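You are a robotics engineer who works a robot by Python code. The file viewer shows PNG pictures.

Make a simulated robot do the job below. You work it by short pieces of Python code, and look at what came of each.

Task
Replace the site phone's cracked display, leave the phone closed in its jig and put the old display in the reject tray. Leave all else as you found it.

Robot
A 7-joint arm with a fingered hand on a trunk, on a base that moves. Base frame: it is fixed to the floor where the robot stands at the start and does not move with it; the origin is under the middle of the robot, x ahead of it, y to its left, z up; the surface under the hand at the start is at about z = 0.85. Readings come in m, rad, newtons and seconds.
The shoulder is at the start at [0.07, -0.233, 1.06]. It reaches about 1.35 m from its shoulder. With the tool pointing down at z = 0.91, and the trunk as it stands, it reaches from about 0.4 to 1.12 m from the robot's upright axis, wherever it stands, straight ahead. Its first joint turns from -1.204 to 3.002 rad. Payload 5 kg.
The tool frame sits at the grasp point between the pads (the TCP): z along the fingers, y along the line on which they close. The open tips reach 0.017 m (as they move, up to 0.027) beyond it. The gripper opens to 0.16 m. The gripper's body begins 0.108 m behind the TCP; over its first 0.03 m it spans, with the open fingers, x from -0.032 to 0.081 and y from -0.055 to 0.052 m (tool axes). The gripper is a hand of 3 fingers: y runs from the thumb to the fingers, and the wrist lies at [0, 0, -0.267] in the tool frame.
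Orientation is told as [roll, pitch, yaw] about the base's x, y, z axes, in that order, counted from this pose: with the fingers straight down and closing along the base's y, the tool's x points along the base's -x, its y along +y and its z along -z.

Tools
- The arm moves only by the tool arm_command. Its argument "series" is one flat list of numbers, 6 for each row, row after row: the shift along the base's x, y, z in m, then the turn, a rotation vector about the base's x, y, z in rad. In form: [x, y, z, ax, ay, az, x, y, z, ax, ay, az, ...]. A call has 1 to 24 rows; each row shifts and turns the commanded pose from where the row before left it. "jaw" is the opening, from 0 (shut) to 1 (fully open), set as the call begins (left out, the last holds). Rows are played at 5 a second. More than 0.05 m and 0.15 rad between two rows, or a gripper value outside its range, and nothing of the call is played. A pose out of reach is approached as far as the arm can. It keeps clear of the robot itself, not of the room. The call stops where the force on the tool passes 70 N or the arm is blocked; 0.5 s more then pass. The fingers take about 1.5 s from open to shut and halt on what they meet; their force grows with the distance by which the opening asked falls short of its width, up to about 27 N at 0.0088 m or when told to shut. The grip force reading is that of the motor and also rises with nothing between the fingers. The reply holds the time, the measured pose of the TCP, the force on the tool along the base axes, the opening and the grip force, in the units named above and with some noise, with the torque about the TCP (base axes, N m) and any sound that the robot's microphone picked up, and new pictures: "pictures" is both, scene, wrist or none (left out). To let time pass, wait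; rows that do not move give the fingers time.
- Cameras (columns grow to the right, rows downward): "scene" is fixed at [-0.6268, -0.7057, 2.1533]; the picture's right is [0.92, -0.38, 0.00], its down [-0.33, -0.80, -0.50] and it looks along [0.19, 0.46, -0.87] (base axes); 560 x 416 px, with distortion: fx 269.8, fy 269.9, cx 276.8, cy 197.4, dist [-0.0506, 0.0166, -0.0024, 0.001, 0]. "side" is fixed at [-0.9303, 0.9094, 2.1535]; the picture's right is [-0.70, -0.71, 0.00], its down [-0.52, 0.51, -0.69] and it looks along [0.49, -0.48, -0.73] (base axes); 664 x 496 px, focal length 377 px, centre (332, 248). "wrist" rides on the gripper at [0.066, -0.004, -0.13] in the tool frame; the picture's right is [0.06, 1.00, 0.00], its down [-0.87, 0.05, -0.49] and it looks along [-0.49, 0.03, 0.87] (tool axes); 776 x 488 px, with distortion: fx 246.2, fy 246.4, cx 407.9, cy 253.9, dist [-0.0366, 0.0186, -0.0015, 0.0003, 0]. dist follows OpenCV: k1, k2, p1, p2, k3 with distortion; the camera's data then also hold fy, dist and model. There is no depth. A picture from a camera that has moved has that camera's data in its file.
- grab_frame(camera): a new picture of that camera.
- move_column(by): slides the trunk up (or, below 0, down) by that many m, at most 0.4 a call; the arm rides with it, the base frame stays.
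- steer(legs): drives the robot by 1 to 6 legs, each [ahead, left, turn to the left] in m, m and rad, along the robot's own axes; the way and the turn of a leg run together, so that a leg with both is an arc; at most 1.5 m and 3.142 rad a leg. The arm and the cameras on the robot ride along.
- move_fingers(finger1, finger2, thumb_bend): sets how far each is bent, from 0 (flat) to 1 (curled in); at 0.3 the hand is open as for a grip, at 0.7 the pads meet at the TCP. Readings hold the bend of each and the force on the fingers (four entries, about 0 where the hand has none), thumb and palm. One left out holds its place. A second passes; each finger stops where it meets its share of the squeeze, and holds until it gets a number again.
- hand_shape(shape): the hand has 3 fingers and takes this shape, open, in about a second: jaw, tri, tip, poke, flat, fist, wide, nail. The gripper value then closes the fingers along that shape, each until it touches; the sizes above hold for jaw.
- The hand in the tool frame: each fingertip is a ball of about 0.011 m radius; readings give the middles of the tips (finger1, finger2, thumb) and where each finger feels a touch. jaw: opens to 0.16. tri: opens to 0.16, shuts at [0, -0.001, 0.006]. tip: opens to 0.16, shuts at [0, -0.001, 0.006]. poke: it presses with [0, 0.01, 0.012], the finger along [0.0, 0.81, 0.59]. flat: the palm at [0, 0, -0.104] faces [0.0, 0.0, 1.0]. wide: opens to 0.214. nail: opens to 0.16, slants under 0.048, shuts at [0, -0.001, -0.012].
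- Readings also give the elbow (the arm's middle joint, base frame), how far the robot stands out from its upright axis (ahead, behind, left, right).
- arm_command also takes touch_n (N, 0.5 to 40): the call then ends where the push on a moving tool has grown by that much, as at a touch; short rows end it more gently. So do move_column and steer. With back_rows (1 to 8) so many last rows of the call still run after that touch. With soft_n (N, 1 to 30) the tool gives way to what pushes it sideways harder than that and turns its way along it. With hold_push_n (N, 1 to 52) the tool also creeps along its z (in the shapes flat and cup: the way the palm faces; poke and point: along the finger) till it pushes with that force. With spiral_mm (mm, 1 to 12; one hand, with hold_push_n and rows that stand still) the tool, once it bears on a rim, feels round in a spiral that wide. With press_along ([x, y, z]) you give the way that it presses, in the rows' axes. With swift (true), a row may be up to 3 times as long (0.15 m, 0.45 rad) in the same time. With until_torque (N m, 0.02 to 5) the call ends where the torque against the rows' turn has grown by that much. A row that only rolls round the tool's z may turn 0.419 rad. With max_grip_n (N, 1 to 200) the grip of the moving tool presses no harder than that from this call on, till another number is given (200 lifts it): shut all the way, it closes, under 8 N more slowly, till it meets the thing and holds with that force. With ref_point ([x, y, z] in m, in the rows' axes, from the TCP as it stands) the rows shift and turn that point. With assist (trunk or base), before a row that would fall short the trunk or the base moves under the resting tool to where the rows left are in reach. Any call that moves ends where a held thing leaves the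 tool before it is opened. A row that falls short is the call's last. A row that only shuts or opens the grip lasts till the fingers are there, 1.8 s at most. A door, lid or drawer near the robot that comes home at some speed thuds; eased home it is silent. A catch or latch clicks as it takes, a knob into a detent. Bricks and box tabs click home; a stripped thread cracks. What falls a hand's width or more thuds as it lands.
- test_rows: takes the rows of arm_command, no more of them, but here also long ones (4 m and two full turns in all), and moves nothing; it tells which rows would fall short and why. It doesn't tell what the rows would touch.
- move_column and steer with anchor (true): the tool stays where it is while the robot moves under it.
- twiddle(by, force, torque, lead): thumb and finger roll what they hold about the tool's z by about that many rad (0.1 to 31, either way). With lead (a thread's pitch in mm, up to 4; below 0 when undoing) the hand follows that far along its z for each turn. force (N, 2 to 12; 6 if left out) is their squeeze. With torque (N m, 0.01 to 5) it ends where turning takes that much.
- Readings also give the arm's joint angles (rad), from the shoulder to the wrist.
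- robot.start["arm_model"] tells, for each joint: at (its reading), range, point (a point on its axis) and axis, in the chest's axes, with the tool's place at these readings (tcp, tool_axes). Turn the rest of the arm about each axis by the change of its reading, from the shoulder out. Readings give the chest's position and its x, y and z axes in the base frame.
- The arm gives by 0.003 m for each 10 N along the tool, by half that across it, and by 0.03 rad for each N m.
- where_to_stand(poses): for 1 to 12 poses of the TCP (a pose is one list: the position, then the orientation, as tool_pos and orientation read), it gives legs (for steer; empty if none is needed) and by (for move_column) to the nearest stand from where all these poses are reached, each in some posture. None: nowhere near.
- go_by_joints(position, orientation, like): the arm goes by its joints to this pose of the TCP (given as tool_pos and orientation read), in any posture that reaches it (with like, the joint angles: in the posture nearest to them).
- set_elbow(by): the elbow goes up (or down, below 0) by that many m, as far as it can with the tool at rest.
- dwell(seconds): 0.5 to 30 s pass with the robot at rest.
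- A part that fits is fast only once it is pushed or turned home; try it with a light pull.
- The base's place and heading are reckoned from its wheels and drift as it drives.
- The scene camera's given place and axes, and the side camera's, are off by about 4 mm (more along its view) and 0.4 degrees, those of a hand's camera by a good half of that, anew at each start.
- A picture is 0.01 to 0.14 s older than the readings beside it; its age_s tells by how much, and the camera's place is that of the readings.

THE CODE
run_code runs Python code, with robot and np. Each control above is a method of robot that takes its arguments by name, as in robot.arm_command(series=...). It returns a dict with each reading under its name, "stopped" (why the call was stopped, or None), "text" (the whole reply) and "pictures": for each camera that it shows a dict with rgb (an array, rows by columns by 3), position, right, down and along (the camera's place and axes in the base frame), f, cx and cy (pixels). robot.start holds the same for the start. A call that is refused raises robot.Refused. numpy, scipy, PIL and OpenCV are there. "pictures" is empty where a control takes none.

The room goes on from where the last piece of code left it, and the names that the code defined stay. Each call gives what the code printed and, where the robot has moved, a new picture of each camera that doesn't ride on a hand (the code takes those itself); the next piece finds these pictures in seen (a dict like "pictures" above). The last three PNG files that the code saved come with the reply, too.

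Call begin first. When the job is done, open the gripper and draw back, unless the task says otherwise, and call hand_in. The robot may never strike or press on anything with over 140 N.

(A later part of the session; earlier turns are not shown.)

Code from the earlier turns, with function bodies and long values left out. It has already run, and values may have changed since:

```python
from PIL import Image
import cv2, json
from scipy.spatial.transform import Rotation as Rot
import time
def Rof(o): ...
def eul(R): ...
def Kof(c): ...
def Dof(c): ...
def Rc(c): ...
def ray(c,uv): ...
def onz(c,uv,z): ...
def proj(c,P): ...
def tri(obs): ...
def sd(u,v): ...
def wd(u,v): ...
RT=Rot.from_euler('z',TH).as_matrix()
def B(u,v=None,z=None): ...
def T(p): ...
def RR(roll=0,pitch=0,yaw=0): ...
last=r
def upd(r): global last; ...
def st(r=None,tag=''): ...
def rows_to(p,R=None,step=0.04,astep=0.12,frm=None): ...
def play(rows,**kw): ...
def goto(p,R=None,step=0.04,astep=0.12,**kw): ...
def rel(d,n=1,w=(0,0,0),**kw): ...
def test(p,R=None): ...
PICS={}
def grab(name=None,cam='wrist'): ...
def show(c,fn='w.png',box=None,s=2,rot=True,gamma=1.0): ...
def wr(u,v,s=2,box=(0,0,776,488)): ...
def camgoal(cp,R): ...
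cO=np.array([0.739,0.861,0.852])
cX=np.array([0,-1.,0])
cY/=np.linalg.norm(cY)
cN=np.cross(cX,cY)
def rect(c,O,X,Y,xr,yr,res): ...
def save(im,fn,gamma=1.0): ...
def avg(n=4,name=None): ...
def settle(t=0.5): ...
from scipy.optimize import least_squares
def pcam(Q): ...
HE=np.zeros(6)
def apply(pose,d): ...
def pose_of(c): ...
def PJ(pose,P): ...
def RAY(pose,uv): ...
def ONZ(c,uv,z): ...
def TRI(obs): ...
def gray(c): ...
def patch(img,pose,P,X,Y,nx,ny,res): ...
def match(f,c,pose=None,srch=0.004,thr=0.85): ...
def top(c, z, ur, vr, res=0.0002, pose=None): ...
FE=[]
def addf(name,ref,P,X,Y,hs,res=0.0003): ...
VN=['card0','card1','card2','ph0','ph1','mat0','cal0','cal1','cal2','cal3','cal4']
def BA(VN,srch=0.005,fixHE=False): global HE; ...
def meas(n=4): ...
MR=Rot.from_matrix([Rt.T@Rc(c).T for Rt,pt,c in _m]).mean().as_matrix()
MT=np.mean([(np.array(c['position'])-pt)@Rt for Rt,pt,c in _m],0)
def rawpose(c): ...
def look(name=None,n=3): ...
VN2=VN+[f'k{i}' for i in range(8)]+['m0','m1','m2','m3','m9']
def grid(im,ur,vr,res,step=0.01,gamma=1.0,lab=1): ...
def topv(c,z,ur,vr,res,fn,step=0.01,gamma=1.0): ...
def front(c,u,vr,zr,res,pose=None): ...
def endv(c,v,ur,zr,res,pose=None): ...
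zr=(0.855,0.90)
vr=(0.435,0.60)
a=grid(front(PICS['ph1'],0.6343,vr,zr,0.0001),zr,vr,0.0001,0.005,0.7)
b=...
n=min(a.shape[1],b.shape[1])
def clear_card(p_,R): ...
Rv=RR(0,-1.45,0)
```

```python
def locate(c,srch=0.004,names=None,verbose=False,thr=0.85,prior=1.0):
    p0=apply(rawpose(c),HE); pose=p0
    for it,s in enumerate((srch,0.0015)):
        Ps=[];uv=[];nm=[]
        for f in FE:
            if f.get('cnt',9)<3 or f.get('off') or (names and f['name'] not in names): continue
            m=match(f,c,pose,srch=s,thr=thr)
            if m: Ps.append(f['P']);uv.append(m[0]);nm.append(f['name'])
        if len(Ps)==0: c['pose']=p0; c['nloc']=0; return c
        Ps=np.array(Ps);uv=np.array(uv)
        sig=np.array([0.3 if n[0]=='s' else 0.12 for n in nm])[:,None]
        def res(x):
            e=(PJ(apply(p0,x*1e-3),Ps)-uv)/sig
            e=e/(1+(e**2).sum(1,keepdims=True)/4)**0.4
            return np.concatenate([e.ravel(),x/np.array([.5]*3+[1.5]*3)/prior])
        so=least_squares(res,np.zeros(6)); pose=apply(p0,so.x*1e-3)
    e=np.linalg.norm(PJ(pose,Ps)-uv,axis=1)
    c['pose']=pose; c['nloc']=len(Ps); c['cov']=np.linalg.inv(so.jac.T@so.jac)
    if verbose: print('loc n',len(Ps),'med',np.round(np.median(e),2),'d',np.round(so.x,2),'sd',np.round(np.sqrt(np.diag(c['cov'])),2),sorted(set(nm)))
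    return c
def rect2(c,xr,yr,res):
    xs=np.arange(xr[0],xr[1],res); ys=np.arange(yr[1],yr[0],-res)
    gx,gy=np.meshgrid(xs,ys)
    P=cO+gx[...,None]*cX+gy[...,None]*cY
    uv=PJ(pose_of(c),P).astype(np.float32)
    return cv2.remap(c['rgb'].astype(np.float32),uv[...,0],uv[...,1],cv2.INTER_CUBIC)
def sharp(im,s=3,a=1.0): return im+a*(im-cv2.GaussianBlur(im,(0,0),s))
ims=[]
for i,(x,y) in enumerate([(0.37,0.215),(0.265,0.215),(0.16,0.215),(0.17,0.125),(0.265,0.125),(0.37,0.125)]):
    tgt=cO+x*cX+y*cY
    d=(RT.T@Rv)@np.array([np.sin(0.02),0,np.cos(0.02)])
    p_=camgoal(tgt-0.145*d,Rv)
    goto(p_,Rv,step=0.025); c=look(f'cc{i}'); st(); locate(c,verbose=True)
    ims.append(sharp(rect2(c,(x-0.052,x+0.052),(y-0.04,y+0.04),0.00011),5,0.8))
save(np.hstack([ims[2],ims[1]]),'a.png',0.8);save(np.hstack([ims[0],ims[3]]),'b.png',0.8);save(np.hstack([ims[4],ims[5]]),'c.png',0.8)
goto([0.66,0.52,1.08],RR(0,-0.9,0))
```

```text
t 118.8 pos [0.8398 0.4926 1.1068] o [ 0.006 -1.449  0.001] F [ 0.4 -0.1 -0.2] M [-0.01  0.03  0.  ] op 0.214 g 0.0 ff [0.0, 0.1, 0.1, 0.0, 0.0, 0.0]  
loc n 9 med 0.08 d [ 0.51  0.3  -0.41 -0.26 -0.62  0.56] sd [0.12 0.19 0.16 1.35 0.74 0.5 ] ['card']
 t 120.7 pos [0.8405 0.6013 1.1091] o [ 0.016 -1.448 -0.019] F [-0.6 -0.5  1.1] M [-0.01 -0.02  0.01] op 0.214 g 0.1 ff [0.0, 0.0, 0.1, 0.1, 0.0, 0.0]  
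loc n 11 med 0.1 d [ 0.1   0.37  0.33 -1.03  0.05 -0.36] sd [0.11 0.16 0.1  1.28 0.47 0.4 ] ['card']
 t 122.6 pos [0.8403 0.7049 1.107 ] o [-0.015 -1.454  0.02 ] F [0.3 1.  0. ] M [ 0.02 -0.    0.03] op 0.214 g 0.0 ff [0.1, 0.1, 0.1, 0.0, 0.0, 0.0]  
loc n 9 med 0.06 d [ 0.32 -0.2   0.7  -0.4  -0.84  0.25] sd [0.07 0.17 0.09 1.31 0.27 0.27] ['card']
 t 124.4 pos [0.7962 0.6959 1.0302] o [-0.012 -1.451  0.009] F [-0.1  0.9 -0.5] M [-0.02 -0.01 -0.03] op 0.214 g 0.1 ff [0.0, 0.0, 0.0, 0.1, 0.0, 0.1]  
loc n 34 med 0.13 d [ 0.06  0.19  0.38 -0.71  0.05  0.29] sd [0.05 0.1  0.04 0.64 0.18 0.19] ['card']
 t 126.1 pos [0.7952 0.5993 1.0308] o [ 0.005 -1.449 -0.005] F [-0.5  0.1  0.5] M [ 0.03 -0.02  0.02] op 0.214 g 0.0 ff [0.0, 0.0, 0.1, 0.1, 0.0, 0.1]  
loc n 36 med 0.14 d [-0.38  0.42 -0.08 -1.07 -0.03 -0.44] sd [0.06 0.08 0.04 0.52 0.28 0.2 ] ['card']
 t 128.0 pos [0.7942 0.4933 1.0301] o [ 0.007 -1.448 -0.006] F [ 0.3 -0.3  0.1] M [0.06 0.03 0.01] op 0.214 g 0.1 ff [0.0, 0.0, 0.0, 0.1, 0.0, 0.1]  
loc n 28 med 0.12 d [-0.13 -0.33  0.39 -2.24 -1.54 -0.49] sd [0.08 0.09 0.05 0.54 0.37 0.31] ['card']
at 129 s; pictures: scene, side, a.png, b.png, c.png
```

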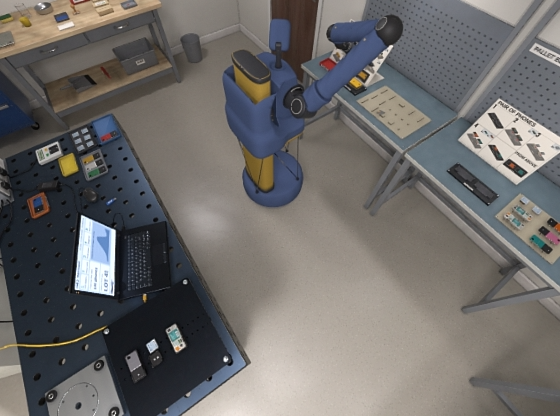

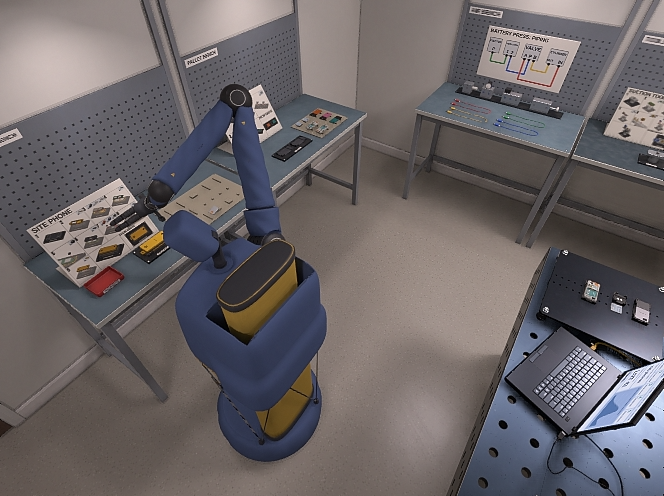

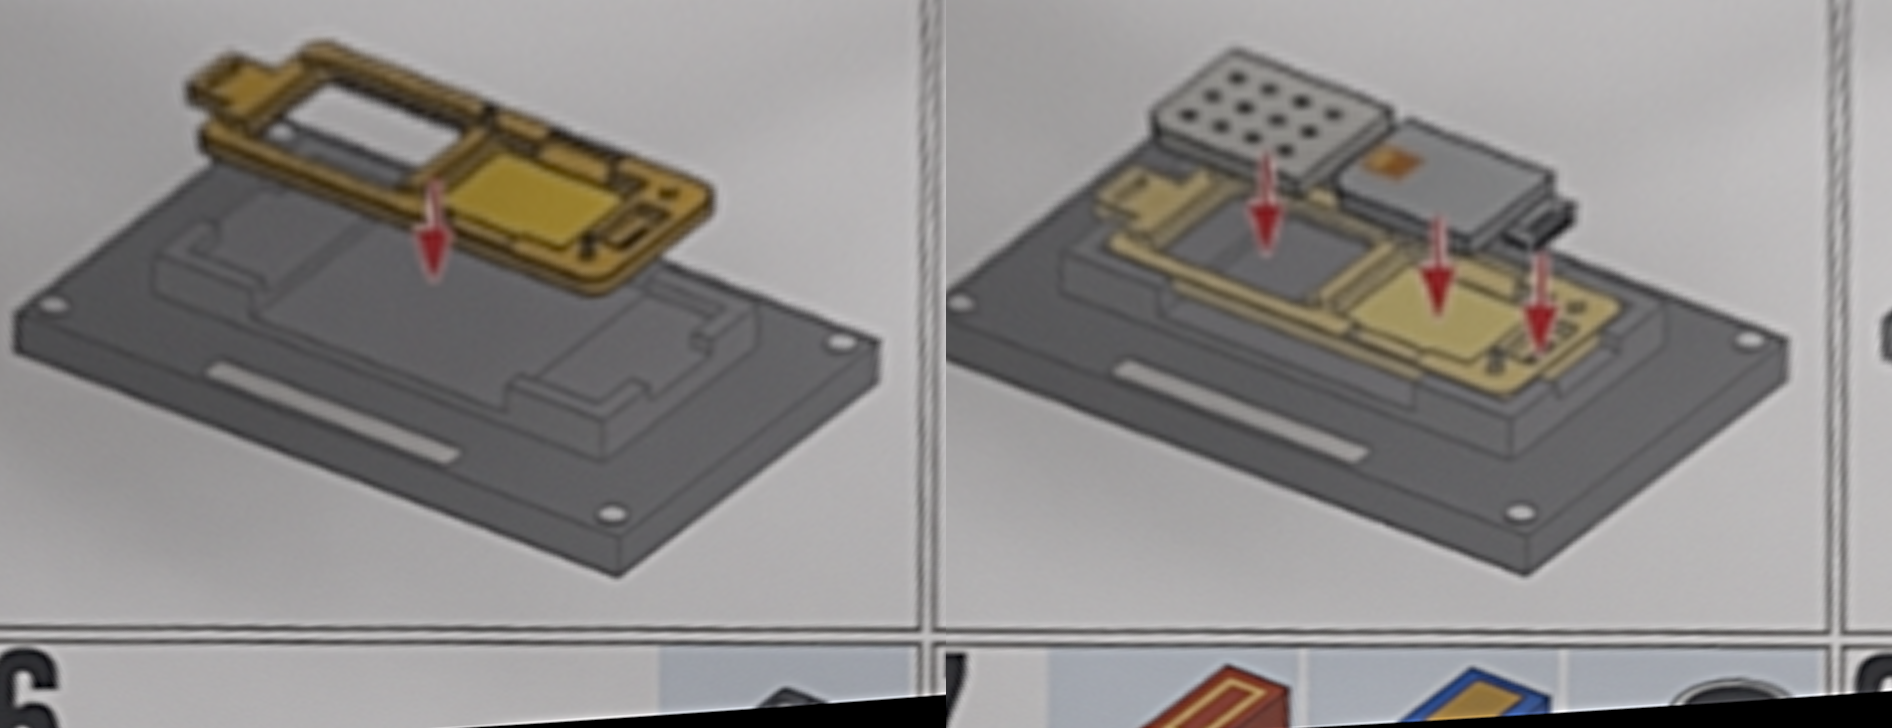

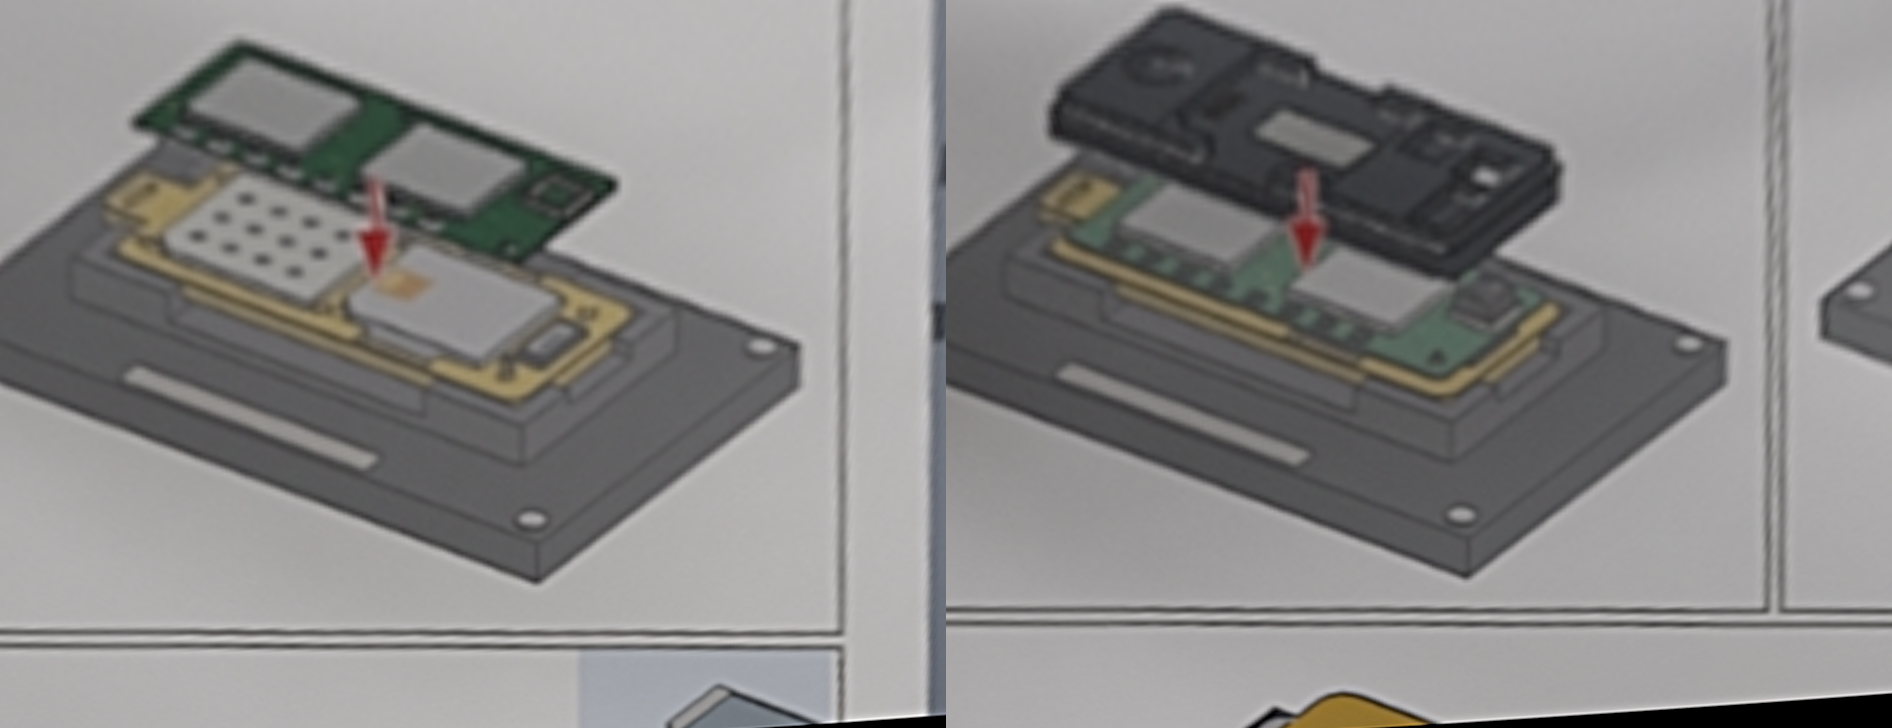

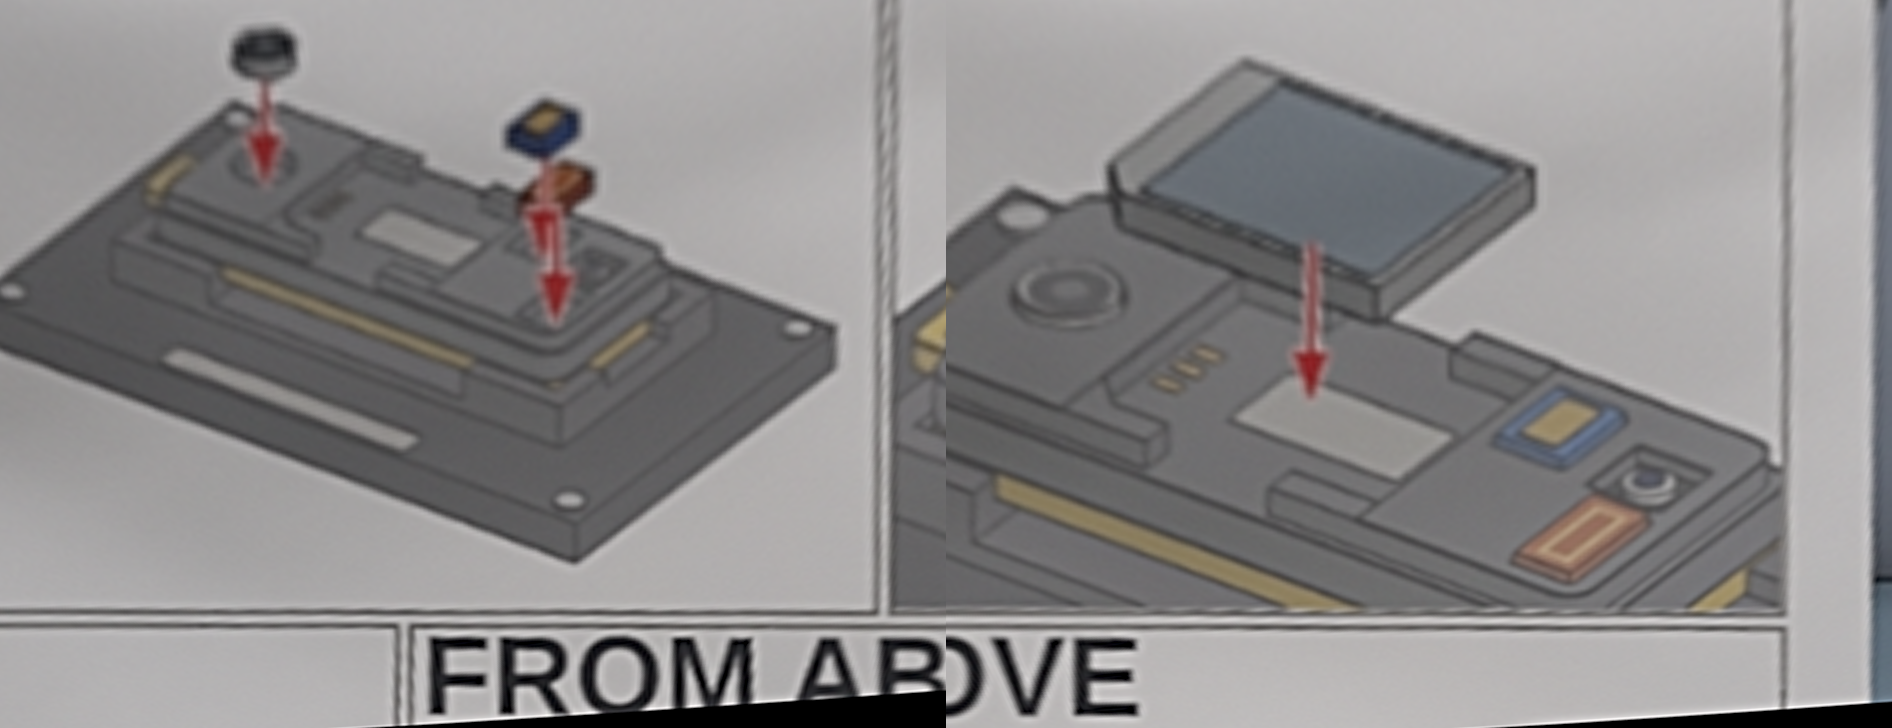

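```python
goto([0.60,0.40,1.02],RR(0,0,0.6)); goto([0.62,0.30,0.98],RR(0,0,np.pi/2))
def jaw(o,n=6,**kw): return play([[0]*6]*n,jaw=float(o/0.16),**kw)
ims=[]
for sh in ('jaw','tip','nail'):
    r=upd(robot.hand_shape(shape=sh))
    for o in (0.08,0.066,0.056,0.048,0.040,0.03):
        r=jaw(o); print(sh,o,r['opening'],r['bend'],r['fingertips'])
        if o in (0.056,0.040):
            c=avg(2,f'{sh}{int(o*1000)}'); ims.append(cv2.resize(c['rgb'][170:420,260:560][::-1,::-1],None,fx=2,fy=2,interpolation=cv2.INTER_CUBIC))
save(np.vstack([np.hstack(ims[0::2]),np.hstack(ims[1::2])]),'a.png',0.6)
```

```text
jaw 0.08 0.0801 [0.5, 0.5, 0.5] [[0.0159, 0.0501, 0.0071], [-0.0148, 0.05, 0.007], [-0.0004, -0.0525, 0.0044]]
jaw 0.066 0.0665 [0.54, 0.54, 0.53] [[0.0147, 0.0435, 0.0062], [-0.0148, 0.0441, 0.0059], [0.0002, -0.0455, 0.0052]]
jaw 0.056 0.0542 [0.56, 0.56, 0.57] [[0.0154, 0.0382, 0.0071], [-0.0148, 0.0382, 0.0068], [-0.0003, -0.0389, 0.0052]]
jaw 0.048 0.0472 [0.58, 0.58, 0.58] [[0.0147, 0.0342, 0.0058], [-0.0145, 0.0341, 0.0063], [-0.001, -0.0357, 0.0047]]
jaw 0.04 0.0407 [0.6, 0.6, 0.6] [[0.0156, 0.031, 0.0063], [-0.0148, 0.0308, 0.0058], [0.0004, -0.0323, 0.0046]]
jaw 0.03 0.0295 [0.62, 0.62, 0.63] [[0.0152, 0.0265, 0.0051], [-0.0149, 0.0262, 0.0062], [-0.0002, -0.0265, 0.0043]]
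tip 0.08 0.08 [0.5, 0.5, 0.5] [[0.0142, 0.0502, 0.0064], [-0.0156, 0.0505, 0.006], [0.0001, -0.0525, 0.0051]]
tip 0.066 0.0662 [0.54, 0.54, 0.53] [[0.0149, 0.0443, 0.0059], [-0.0158, 0.0438, 0.006], [0.0006, -0.0454, 0.0043]]
tip 0.056 0.0557 [0.56, 0.56, 0.56] [[0.0153, 0.0385, 0.0051], [-0.0148, 0.0381, 0.006], [0.0005, -0.0394, 0.0049]]
tip 0.048 0.0471 [0.58, 0.58, 0.58] [[0.0152, 0.0339, 0.0071], [-0.0147, 0.0342, 0.0067], [-0.0008, -0.0363, 0.0045]]
tip 0.04 0.0402 [0.6, 0.6, 0.6] [[0.0142, 0.0291, 0.006], [-0.0153, 0.0299, 0.0056], [0.0007, -0.0311, 0.0032]]
tip 0.03 0.0297 [0.63, 0.63, 0.63] [[0.0153, 0.0252, 0.0066], [-0.0149, 0.0248, 0.0057], [0.0, -0.0267, 0.0039]]
nail 0.08 0.08 [0.5, 0.5, 0.5] [[0.015, 0.0502, 0.0058], [-0.0151, 0.0507, 0.0061], [-0.0006, -0.0516, 0.0043]]
nail 0.066 0.0662 [0.54, 0.54, 0.5] [[0.0149, 0.0438, 0.0018], [-0.0148, 0.0435, 0.0016], [-0.0001, -0.0455, 0.0004]]
nail 0.056 0.0559 [0.58, 0.58, 0.42] [[0.0149, 0.0391, -0.005], [-0.0159, 0.0393, -0.0053], [0.0002, -0.0399, -0.0068]]
nail 0.048 0.0485 [0.62, 0.62, 0.46] [[0.015, 0.0353, -0.0118], [-0.0153, 0.0354, -0.0117], [-0.0002, -0.036, -0.013]]
nail 0.04 0.0396 [0.64, 0.65, 0.5] [[0.0146, 0.031, -0.0119], [-0.0145, 0.0309, -0.0119], [0.0004, -0.0324, -0.0128]]
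nail 0.03 0.0296 [0.68, 0.68, 0.53] [[0.0153, 0.0255, -0.0121], [-0.0149, 0.0251, -0.0113], [0.0002, -0.0269, -0.0125]]
at 173 s; pictures: scene, side, a.png
```

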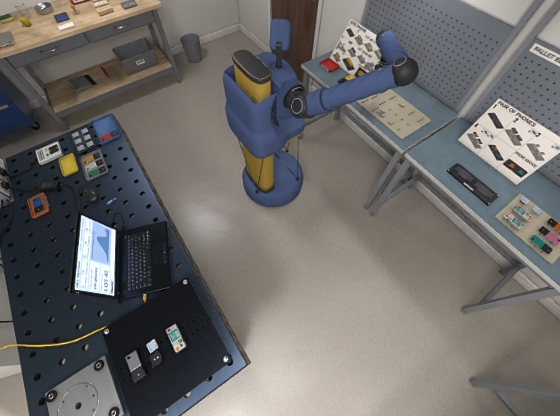

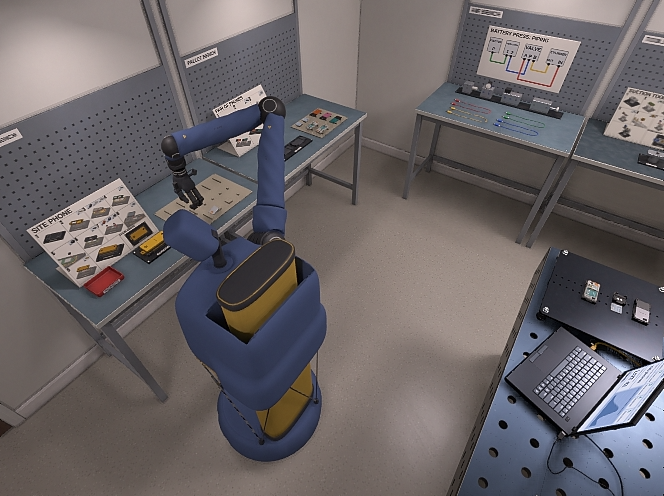

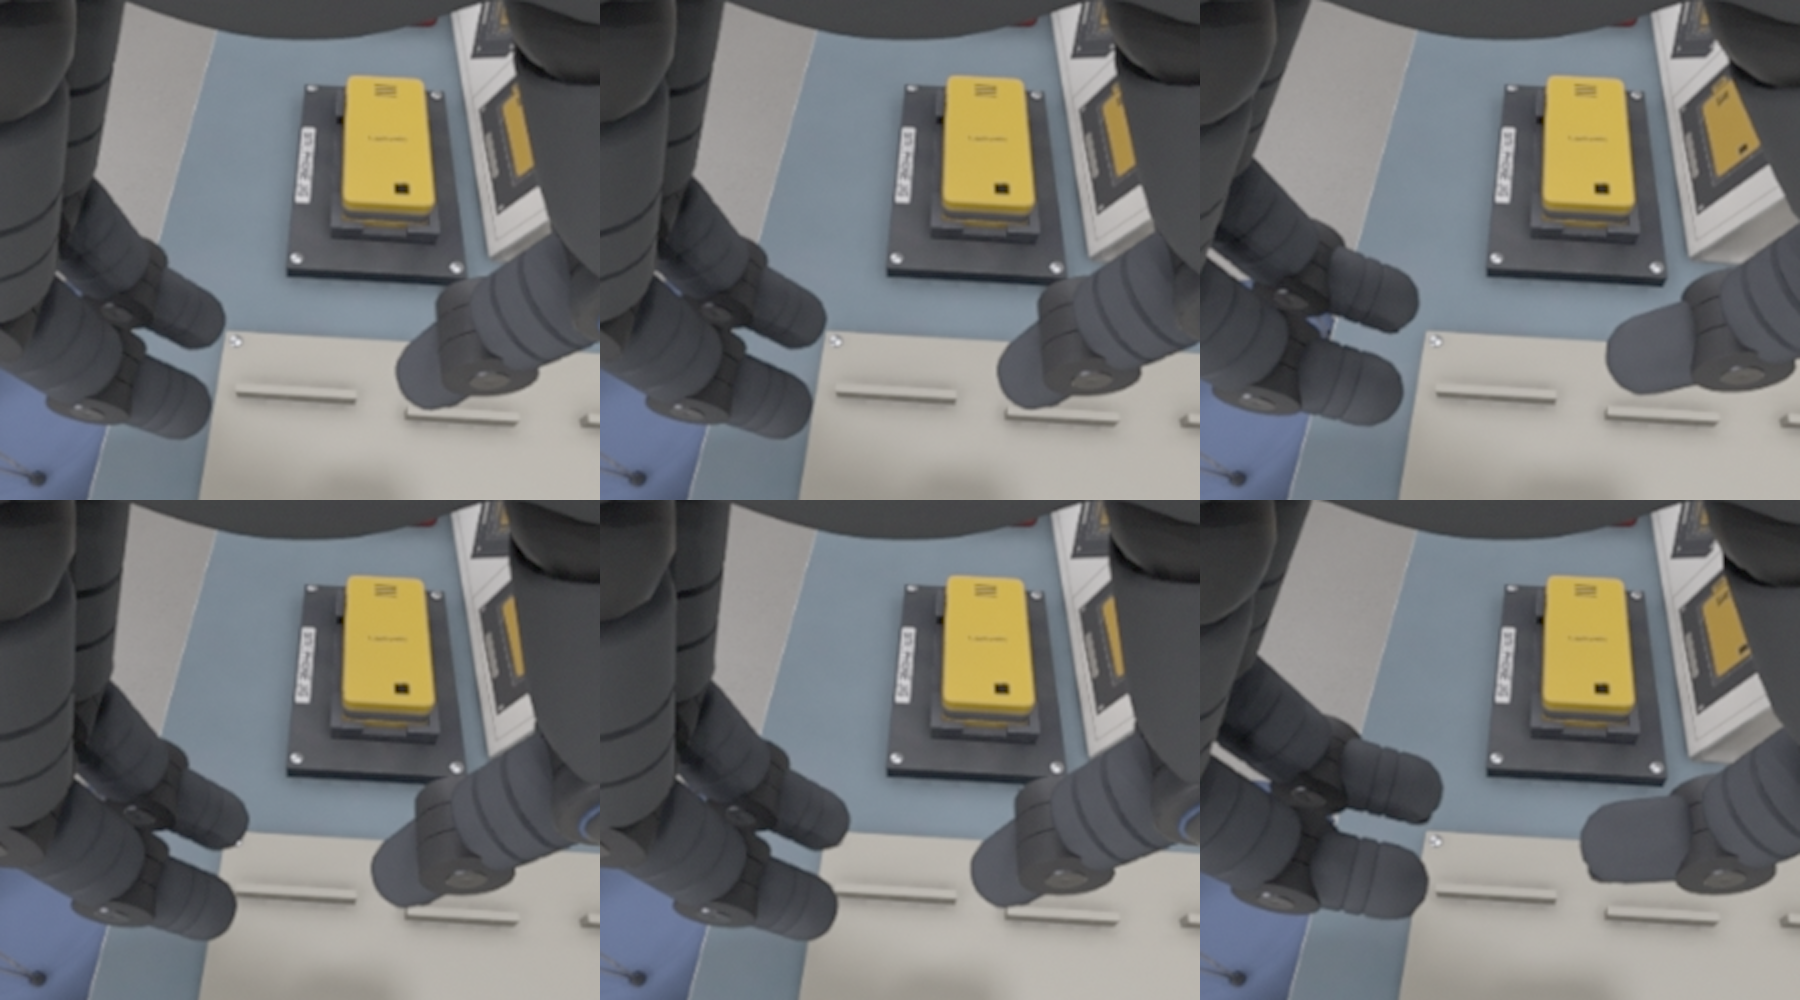

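```python
def toolpose(c):
    Rc_,tc=pose_of(c); R1=Rc_@Rot.from_rotvec(-HE[3:]).as_matrix(); t1=tc-R1@HE[:3]
    Rt=R1@MR.T; return Rt,t1-Rt@MT
def TR(roll=0,pitch=0,yaw=0): return Rof([roll,pitch,yaw])   # in the table frame
def see(name=None,n=2,verbose=False,**kw):
    c=look(name,n); locate(c,verbose=verbose,**kw); return c
def pt(c,tag=''):
    Rt,p_=toolpose(c); print(tag,'vis',np.round(p_*1e3,2),np.round(eul(Rt)-[0,0,np.pi/2],4),'n',c['nloc'],'F',np.round(T(c['last']['contact_force']),1),'M',T(c['last']['moment']).round(2),'op',c['last']['opening'],'g',c['last']['grasp_force'],c['last']['finger forces'])
def servo(p_,R,tol=0.00025,atol=0.002,it=5,name=None,quiet=False):
    for i in range(it+1):
        c=see(name); Rt,pc=toolpose(c)
        d=np.array(p_)-pc; w=Rot.from_matrix(R@Rt.T).as_rotvec()
        if not quiet: print('  err mm',np.round(d*1e3,2),'mrad',np.round(w*1e3,1),'n',c['nloc'])
        if (np.abs(d).max()<tol and np.abs(w).max()<atol) or i==it: break
        n=max(1,int(np.ceil(max(np.linalg.norm(d)/0.01,np.linalg.norm(w)/0.05))))
        r=rel(d,n,w)
        if r['stopped']: print('STOP',r['stopped']); break
    return c
upd(robot.hand_shape(shape='jaw')); jaw(0.075)
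PH=np.array([0.6623,0.516]); YAW=np.pi/2+0.003
goto([0.6623,0.45,0.96],RT@TR(0,0,YAW)); goto([0.6623,0.516,0.93],RT@TR(0,0,YAW))
c=servo([0.6623,0.516,0.925],TR(0,0,YAW),name='pre'); locate(c,verbose=True); show(c,'a.png')
```

```text
err mm [-1.33 -1.4  -4.38] mrad [-3.8  0.2 -2.6] n 26
  err mm [ 1.23  0.85 -1.05] mrad [-3.6  1.  -2. ] n 26
  err mm [0.61 0.62 0.14] mrad [ 2.5 -5.6  6.7] n 23
  err mm [ 0.57 -0.36  0.46] mrad [ 6.4  1.2 -2.1] n 24
  err mm [ 0.31 -0.2  -0.26] mrad [-1.7  5.  -2.2] n 25
  err mm [ 0.33 -0.08 -0.25] mrad [-1.9  5.  -2.1] n 25
loc n 25 med 0.17 d [ 0.06 -0.41 -0.07 -0.14  0.55 -0.02] sd [0.12 0.09 0.06 0.39 0.6  0.36] ['card', 'cov', 'lab', 'sFL', 'sFR', 'sNL', 'sNR']
at 186 s; pictures: scene, side, a.png
```

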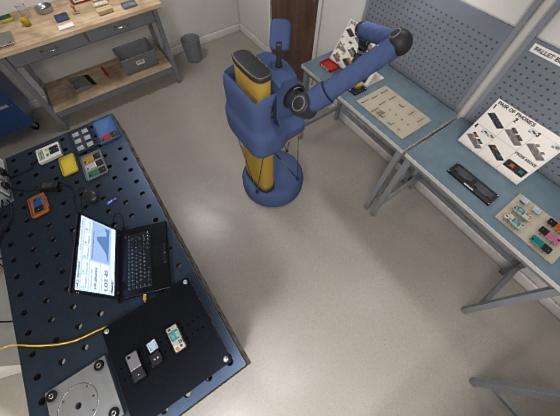

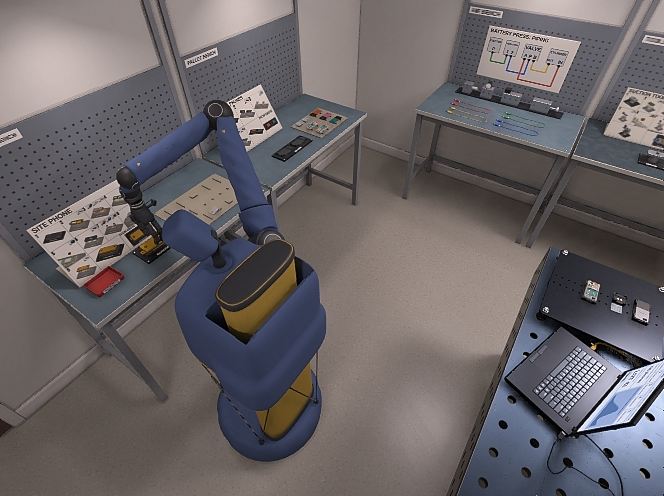

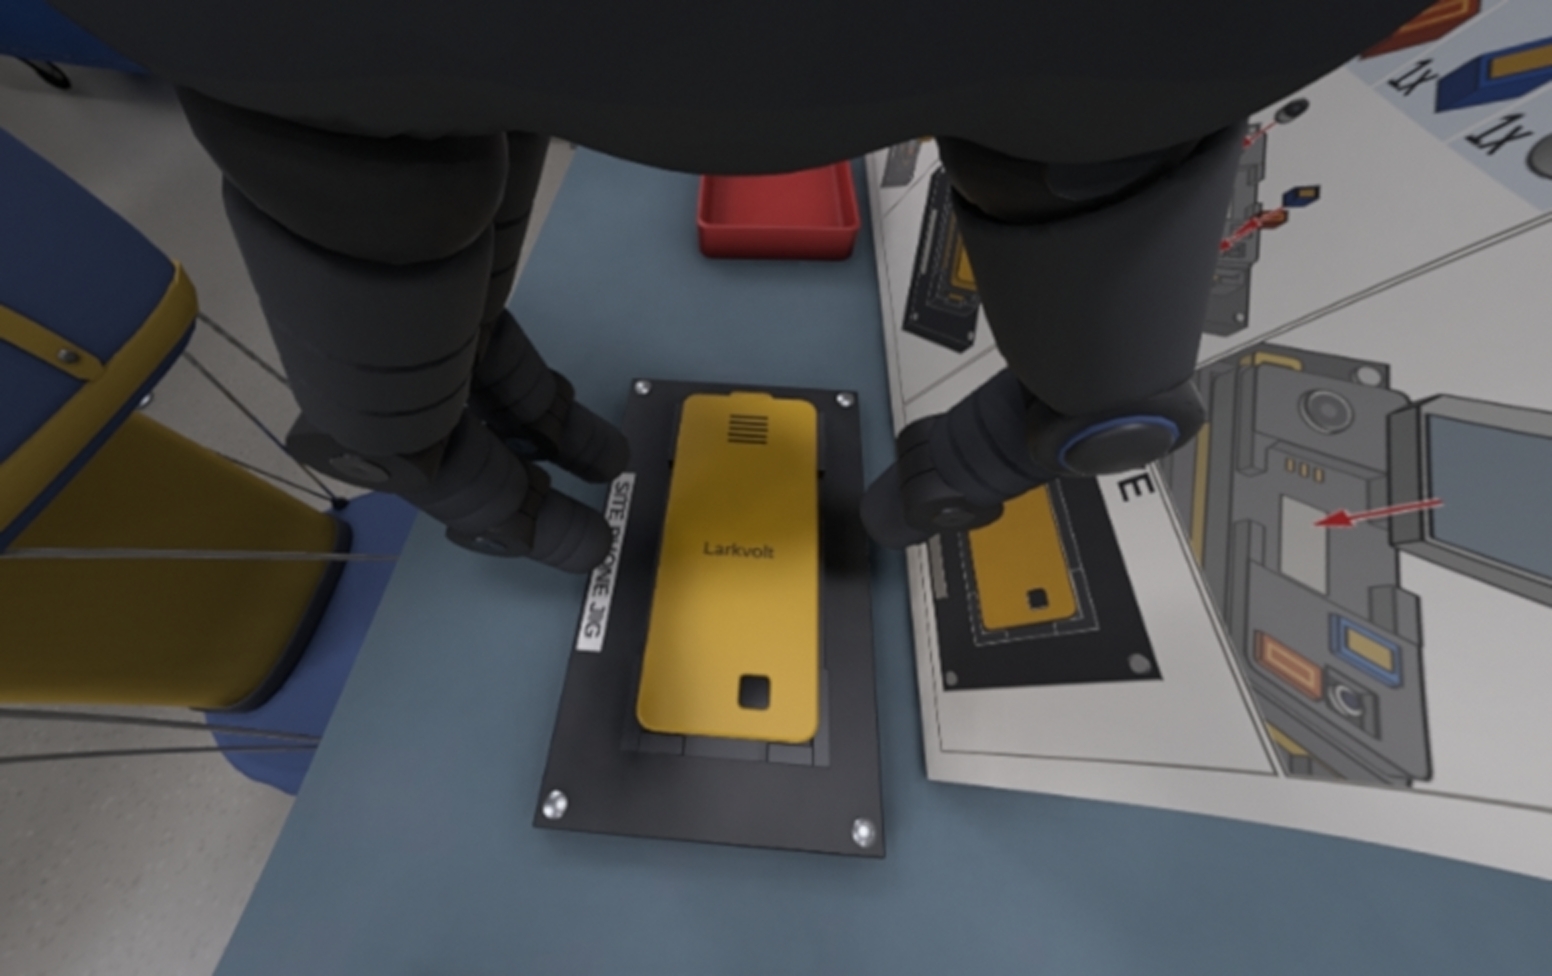

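```python
def P6(c):
    Rt,p_=toolpose(c); return np.concatenate([p_*1e3,Rot.from_matrix(Rt@TR(0,0,YAW).T).as_rotvec()*1e3])
t0=time.time()
b=P6(see(n=1))
for nm,d,w in [('0',[0,0,0],[0,0,0])]*2+[('u+',[.0003,0,0],[0,0,0])]*4+[('u-',[-.0003,0,0],[0,0,0])]*4+[('v+',[0,.0003,0],[0,0,0])]*3+[('v-',[0,-.0003,0],[0,0,0])]*3+[('ry',[0,0,0],[0,.002,0])]*3+[('rz',[0,0,0],[0,0,-.002])]*3+[('z-',[0,0,-.001],[0,0,0])]*5:
    rel(d,1,w); a=P6(see(n=1)); print(nm,np.round(a-b,2),np.round(a-[662.3,516,925,0,0,0],2)); b=a
print(time.time()-t0)
```

```text
0 [-0.    0.01 -0.    0.02  0.03  0.02] [-0.33  0.08  0.25  1.86 -4.98  2.15]
0 [-0.   -0.01 -0.01 -0.03 -0.03 -0.03] [-0.33  0.07  0.25  1.82 -5.01  2.13]
u+ [ 0.18 -0.43 -0.33  0.11 -0.01  0.1 ] [-0.15 -0.36 -0.08  1.93 -5.02  2.23]
u+ [ 0.7   0.4  -0.32 -0.1  -0.38 -0.01] [ 0.55  0.04 -0.41  1.83 -5.4   2.22]
u+ [ 0.02  0.    0.01  0.06 -0.05 -0.02] [ 0.57  0.04 -0.4   1.89 -5.45  2.2 ]
u+ [ 0.75  0.42  0.76 -0.11  0.43  0.11] [ 1.32  0.46  0.37  1.78 -5.02  2.31]
u- [-0.01 -0.01  0.    0.   -0.01 -0.01] [ 1.31  0.45  0.37  1.78 -5.03  2.3 ]
u- [-1.2  -0.69 -0.32  0.04 -0.19 -0.02] [ 0.11 -0.24  0.05  1.82 -5.22  2.27]
u- [-0.69  0.16 -0.29 -0.06  0.17 -0.15] [-0.58 -0.08 -0.24  1.76 -5.05  2.12]
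u- [ 0.02 -0.    0.02 -0.01 -0.    0.02] [-0.56 -0.08 -0.22  1.75 -5.05  2.14]
v+ [-0.01  0.01 -0.01 -0.01 -0.03 -0.  ] [-0.57 -0.07 -0.23  1.73 -5.08  2.14]
v+ [ 0.   -0.01  0.01  0.01  0.    0.03] [-0.57 -0.08 -0.22  1.74 -5.07  2.17]
v+ [ 0.01  0.    0.01 -0.01  0.01 -0.02] [-0.56 -0.08 -0.21  1.73 -5.06  2.14]
v- [-0.09  1.01  0.74  0.09  0.05  0.08] [-0.65  0.93  0.53  1.82 -5.01  2.23]
v- [ 0.18 -0.45 -0.33  0.12  0.2   0.13] [-0.47  0.48  0.2   1.94 -4.81  2.36]
v- [ 0.15 -0.38 -0.3  -0.22 -0.16 -0.31] [-0.32  0.09 -0.1   1.72 -4.97  2.04]
ry [ 0.1   0.54  0.4   6.38  8.42 -8.35] [-0.22  0.64  0.31  8.1   3.44 -6.31]
ry [-0.03  0.01  0.02 -0.02  0.04  0.05] [-0.25  0.64  0.32  8.08  3.49 -6.26]
ry [ 0.07 -0.56 -0.26 -6.73  6.2  -0.63] [-0.19  0.08  0.07  1.35  9.68 -6.89]
rz [ 0.03  0.1   0.01 -0.22 -0.06  0.15] [-0.16  0.17  0.07  1.14  9.63 -6.74]
rz [ 0.02  0.   -0.    0.03  0.01 -0.01] [-0.14  0.18  0.07  1.17  9.64 -6.75]
rz [-0.01  0.    0.01 -0.02  0.01  0.04] [-0.15  0.18  0.08  1.15  9.65 -6.71]
z- [-0.51 -0.29 -0.69  0.31 -0.01  0.08] [-0.66 -0.11 -0.61  1.45  9.64 -6.63]
z- [ 0.15 -0.41 -1.3  -0.19 -0.13  0.03] [-0.52 -0.53 -1.91  1.26  9.5  -6.59]
z- [ 0.15 -0.43 -1.37 -0.11 -0.59  0.14] [-0.37 -0.96 -3.28  1.15  8.92 -6.46]
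z- [ 0.03 -0.03  0.01  0.07 -0.03  0.07] [-0.33 -0.99 -3.27  1.22  8.89 -6.39]
z- [-0.12  1.01 -1.3  -0.19 -0.2  -0.3 ] [-0.45  0.02 -4.58  1.03  8.68 -6.69]
74.77870512008667
at 210 s; pictures: scene, side
```

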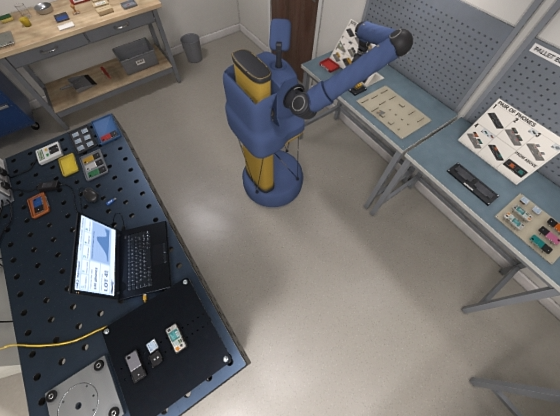

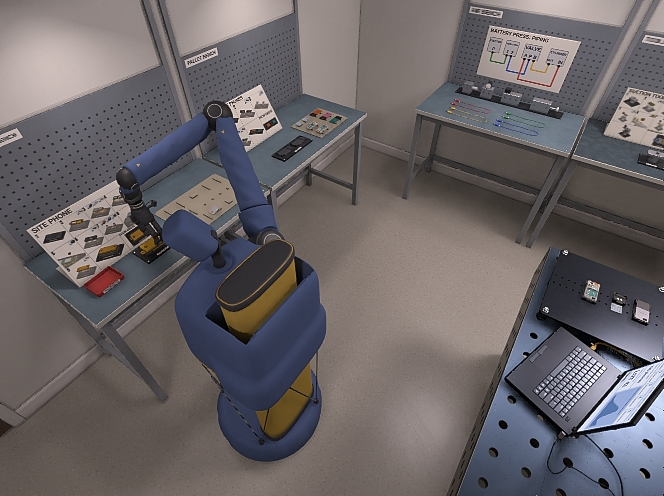

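```python
rng=np.random.default_rng(0)
def servo_f(errf,tol=(0.35,0.35,0.45),atol=(6,6,5),it=10,name=None,quiet=False,**kw):
    tol=np.array(tol)*1e-3; atol=np.array(atol)*1e-3
    for i in range(it+1):
        c=see(name,**kw); d,w=errf(c)
        ok=(np.abs(d)<tol).all() and (np.abs(w)<atol).all()
        if not quiet or ok or i==it: print('  it',i,'err mm',np.round(d*1e3,2),'mrad',np.round(w*1e3,1),'n',c['nloc'],'F',np.round(T(last['contact_force']),1))
        if ok or i==it: break
        dd=np.where(np.abs(d)>0.001,d*0.9,d*0.6); 
        ww=np.where(np.abs(w)>0.012,w*0.85,w*0.45) if (np.abs(w)>atol).any() else np.zeros(3)
        n=max(1,int(np.ceil(max(np.linalg.norm(dd)/0.005,np.linalg.norm(ww)/0.04))))
        r=rel(dd,n,ww)
        if r['stopped']: print('STOP',r['stopped']); break
    return c
def servo(p_,R,**kw):
    def errf(c):
        Rt,pc=toolpose(c); return np.array(p_)-pc,Rot.from_matrix(R@Rt.T).as_rotvec()
    return servo_f(errf,**kw)
jaw(0.025)
servo([0.6623,0.516,0.915],TR(0,0,YAW),quiet=True)
r=rel([0,0,-0.010],20,touch_n=2.0); print(r['text'][:200],r['stopped'])
for i in range(4):
    c=see(); pt(c); rel([0,0,0.0006])
rel([0,0,0.01],2)
upd(robot.hand_shape(shape='nail')); jaw(0.036)
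servo([0.6623,0.516,0.902],TR(0,0,YAW),quiet=True,tol=(1,1,1))
r=rel([0,0,-0.012],24,touch_n=2.0); print(r['stopped'])
for i in range(4):
    c=see('nailtouch%d'%i); pt(c); print(last['fingertips']); rel([0,0,0.0006])
rel([0,0,0.025],3)
show(PICS['nailtouch0'],'a.png',box=(320,180,520,320),s=7,gamma=0.6)
```

```text
it 3 err mm [ 0.2  -0.13  0.37] mrad [ 0.3 -3.2 -2. ] n 19 F [0.5 0.2 0.4]
time_s: 219.4
tool_pos: [0.5466, 0.6369, 0.9097]
orientation: [0.001, 0.001, 1.776]
contact_force: [0.0, -0.4, 0.1]
moment: [0.02, -0.02, 0.02]
opening: 0.0259
grasp_force: 0.1
shape: jaw
bend: [0.64, stopped in row 13: the force on the tool changed by as much as was asked; the commanded pose now lies on the row's line, as far along as the tool got
 vis [662.31 515.81 909.73] [ 0.0024 -0.001   0.0053] n 19 F [1.3 0.  2.1] M [ 0.01 -0.03 -0.04] op 0.0259 g 0.0 [0.0, 0.1, 0.0, 0.0, 1.0, 0.0]
 vis [661.62 516.02 910.43] [ 0.0035 -0.0004  0.0054] n 18 F [-0.3  0.3 -0.1] M [-0.02 -0.01 -0.02] op 0.0254 g 0.0 [0.1, 0.0, 0.1, 0.0, 0.0, 0.0]
 vis [661.77 515.61 911.16] [ 0.0034 -0.0002  0.0053] n 19 F [ 0.2  0.2 -0.3] M [ 0.01  0.02 -0.01] op 0.0254 g 0.0 [0.0, 0.1, 0.0, 0.1, 0.0, 0.0]
 vis [661.82 515.67 912.16] [0.0033 0.     0.0052] n 19 F [ 0.7  0.7 -0.2] M [ 0.01 -0.    0.02] op 0.0254 g 0.0 [0.0, 0.0, 0.0, 0.1, 0.0, 0.0]
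  it 2 err mm [ 0.18  0.6  -0.43] mrad [-0.1 -2.7 -1.8] n 16 F [-1.1 -0.2  0.3]
None
 vis [662.71 515.57 890.51] [ 0.0027 -0.0004  0.0062] n 15 F [ 0.3  0.3 -0.3] M [-0.   -0.01  0.  ] op 0.0358 g 0.1 [0.0, 0.1, 0.1, 0.0, 0.0, 0.0]
[[0.0156, 0.0278, -0.0117], [-0.0151, 0.0273, -0.0116], [-0.0003, -0.03, -0.0128]]
 vis [662.7  515.58 890.48] [ 0.0027 -0.0003  0.0062] n 15 F [ 0.2 -0.4 -0.7] M [-0.01  0.02  0.01] op 0.0358 g 0.1 [0.0, 0.0, 0.0, 0.1, 0.0, 0.0]
[[0.0156, 0.0278, -0.0117], [-0.0151, 0.0273, -0.0116], [-0.0003, -0.03, -0.0128]]
 vis [662.05 515.74 891.22] [ 0.0032 -0.0002  0.0063] n 15 F [ 0.2 -0.   0. ] M [ 0.02 -0.   -0.03] op 0.0358 g 0.0 [0.0, 0.0, 0.0, 0.1, 0.1, 0.0]
[[0.0156, 0.0278, -0.0117], [-0.0151, 0.0273, -0.0116], [-0.0003, -0.03, -0.0128]]
 vis [662.22 515.35 891.93] [ 0.0035 -0.0005  0.0063] n 15 F [-0.1  0.4 -0.6] M [-0.04 -0.   -0.01] op 0.0358 g 0.0 [0.0, 0.1, 0.0, 0.0, 0.0, 0.0]
[[0.0156, 0.0278, -0.0117], [-0.0151, 0.0273, -0.0116], [-0.0003, -0.03, -0.0128]]
at 242 s; pictures: scene, side, a.png
```

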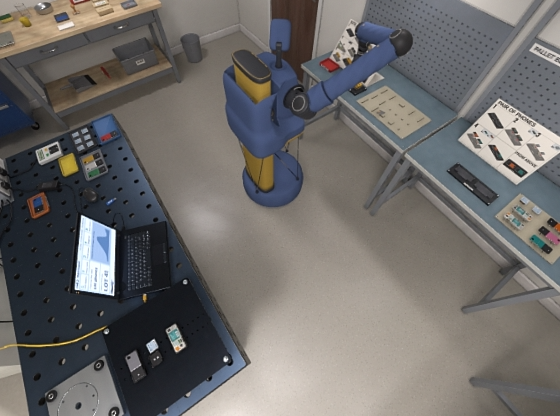

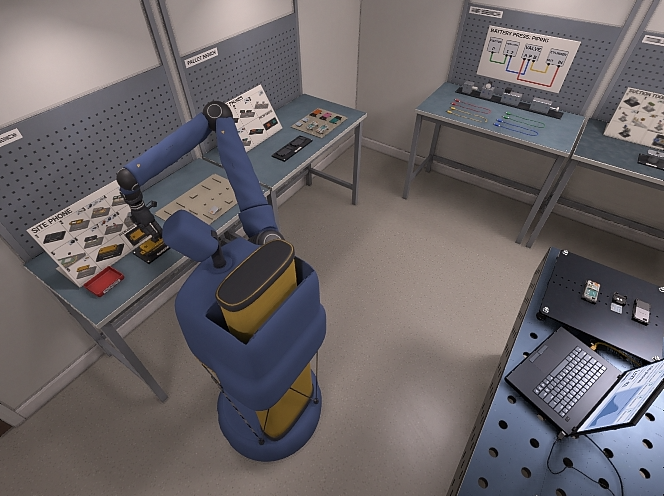

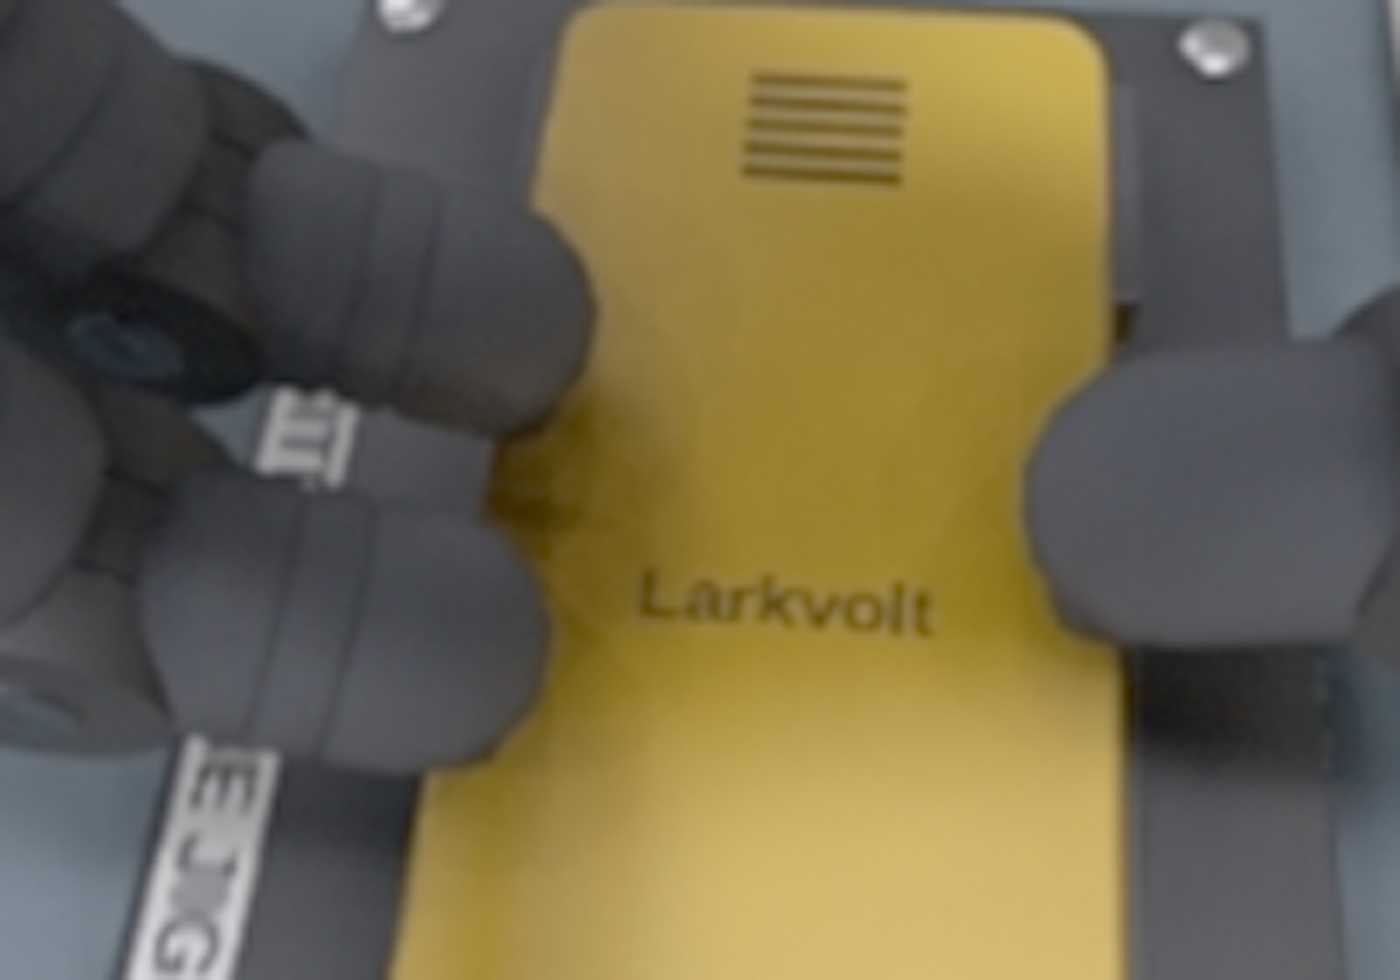

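```python
jaw(0.024)
servo([0.6623,0.516,0.895],TR(0,0,YAW),quiet=True,tol=(1,1,1))
r=rel([0,0,-0.009],22,touch_n=2.0); print(r['stopped']); print(r['text'])
for i in range(3):
    c=see('nailtouch%d'%i); pt(c); print(last['fingertips']); rel([0,0,0.0006])
rel([0,0,0.03],3)
show(PICS['nailtouch0'],'a.png',box=(320,180,520,320),s=7,gamma=0.6)
```

```text
it 2 err mm [ 0.04  0.33 -0.02] mrad [ 0.1 -3.7 -3.3] n 13 F [ 0.4  0.3 -0.4]
stopped in row 20: the force on the tool changed by as much as was asked; the commanded pose now lies on the row's line, as far along as the tool got
time_s: 251.7
tool_pos: [0.5469, 0.6367, 0.8898]
orientation: [0.003, 0.001, 1.776]
contact_force: [-0.7, 1.3, 1.1]
moment: [0.0, -0.04, 0.04]
opening: 0.0243
grasp_force: 0.0
shape: nail
bend: [0.7, 0.7, 0.55]
finger forces: [0.3, 0.1, 0.0, 0.0, 0.7, 0.1]
fingertips: [[0.0148, 0.0231, -0.0116], [-0.015, 0.0212, -0.0122], [0.0001, -0.0238, -0.0127]]
touch: [[0.0146, 0.018, -0.0009], -, [0.0001, -0.0244, -0.0018]]
joint angles: [2.346, 0.442, -2.18, 2.044, -1.054, 0.51, -0.054]
elbow: [0.4174, 0.2466, 1.4078]
joints allow a turn about the tool's z of: [3.142, -2.967]
trunk travel left (down, up): [-0.449, 0.491]
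robot x, y, heading: [-0.1197, 0.594, 0.203]
stands out: [0.75, 0.28, 0.28, 0.543]
chest position: [-0.1135, 0.5907, 1.058]
chest axes: [[0.9797, 0.2007, -0.004], [-0.2007, 0.9797, 0.0029], [0.0045, -0.0021, 1.0]]
stopped in row 20: the force on the tool changed by as much as was asked; the commanded pose now lies on the row's line, as far along as the tool got
 vis [662.54 514.91 889.32] [0.002  0.0005 0.006 ] n 16 F [-0.4  0.6  2.1] M [ 0.03 -0.03 -0.04] op 0.0241 g 0.0 [0.0, 0.0, 0.0, 0.0, 1.8, 0.0]
[[0.0148, 0.0231, -0.0116], [-0.015, 0.0212, -0.0122], [0.0001, -0.0238, -0.0127]]
 vis [662.54 515.53 890.01] [ 0.0023 -0.0003  0.0059] n 15 F [ 1.2 -0.1 -1.1] M [-0.    0.03  0.02] op 0.0244 g 0.0 [0.0, 0.1, 0.0, 0.0, 0.0, 0.0]
[[0.0148, 0.0231, -0.0116], [-0.015, 0.0212, -0.0122], [0.0001, -0.0238, -0.0127]]
 vis [662.53 515.52 889.99] [ 0.0022 -0.0002  0.0059] n 15 F [-0.5  0.3 -0.3] M [0.02 0.03 0.  ] op 0.0244 g 0.0 [0.0, 0.0, 0.0, 0.1, 0.0, 0.1]
[[0.0148, 0.0231, -0.0116], [-0.015, 0.0212, -0.0122], [0.0001, -0.0238, -0.0127]]
at 256 s; pictures: scene, side, a.png
```

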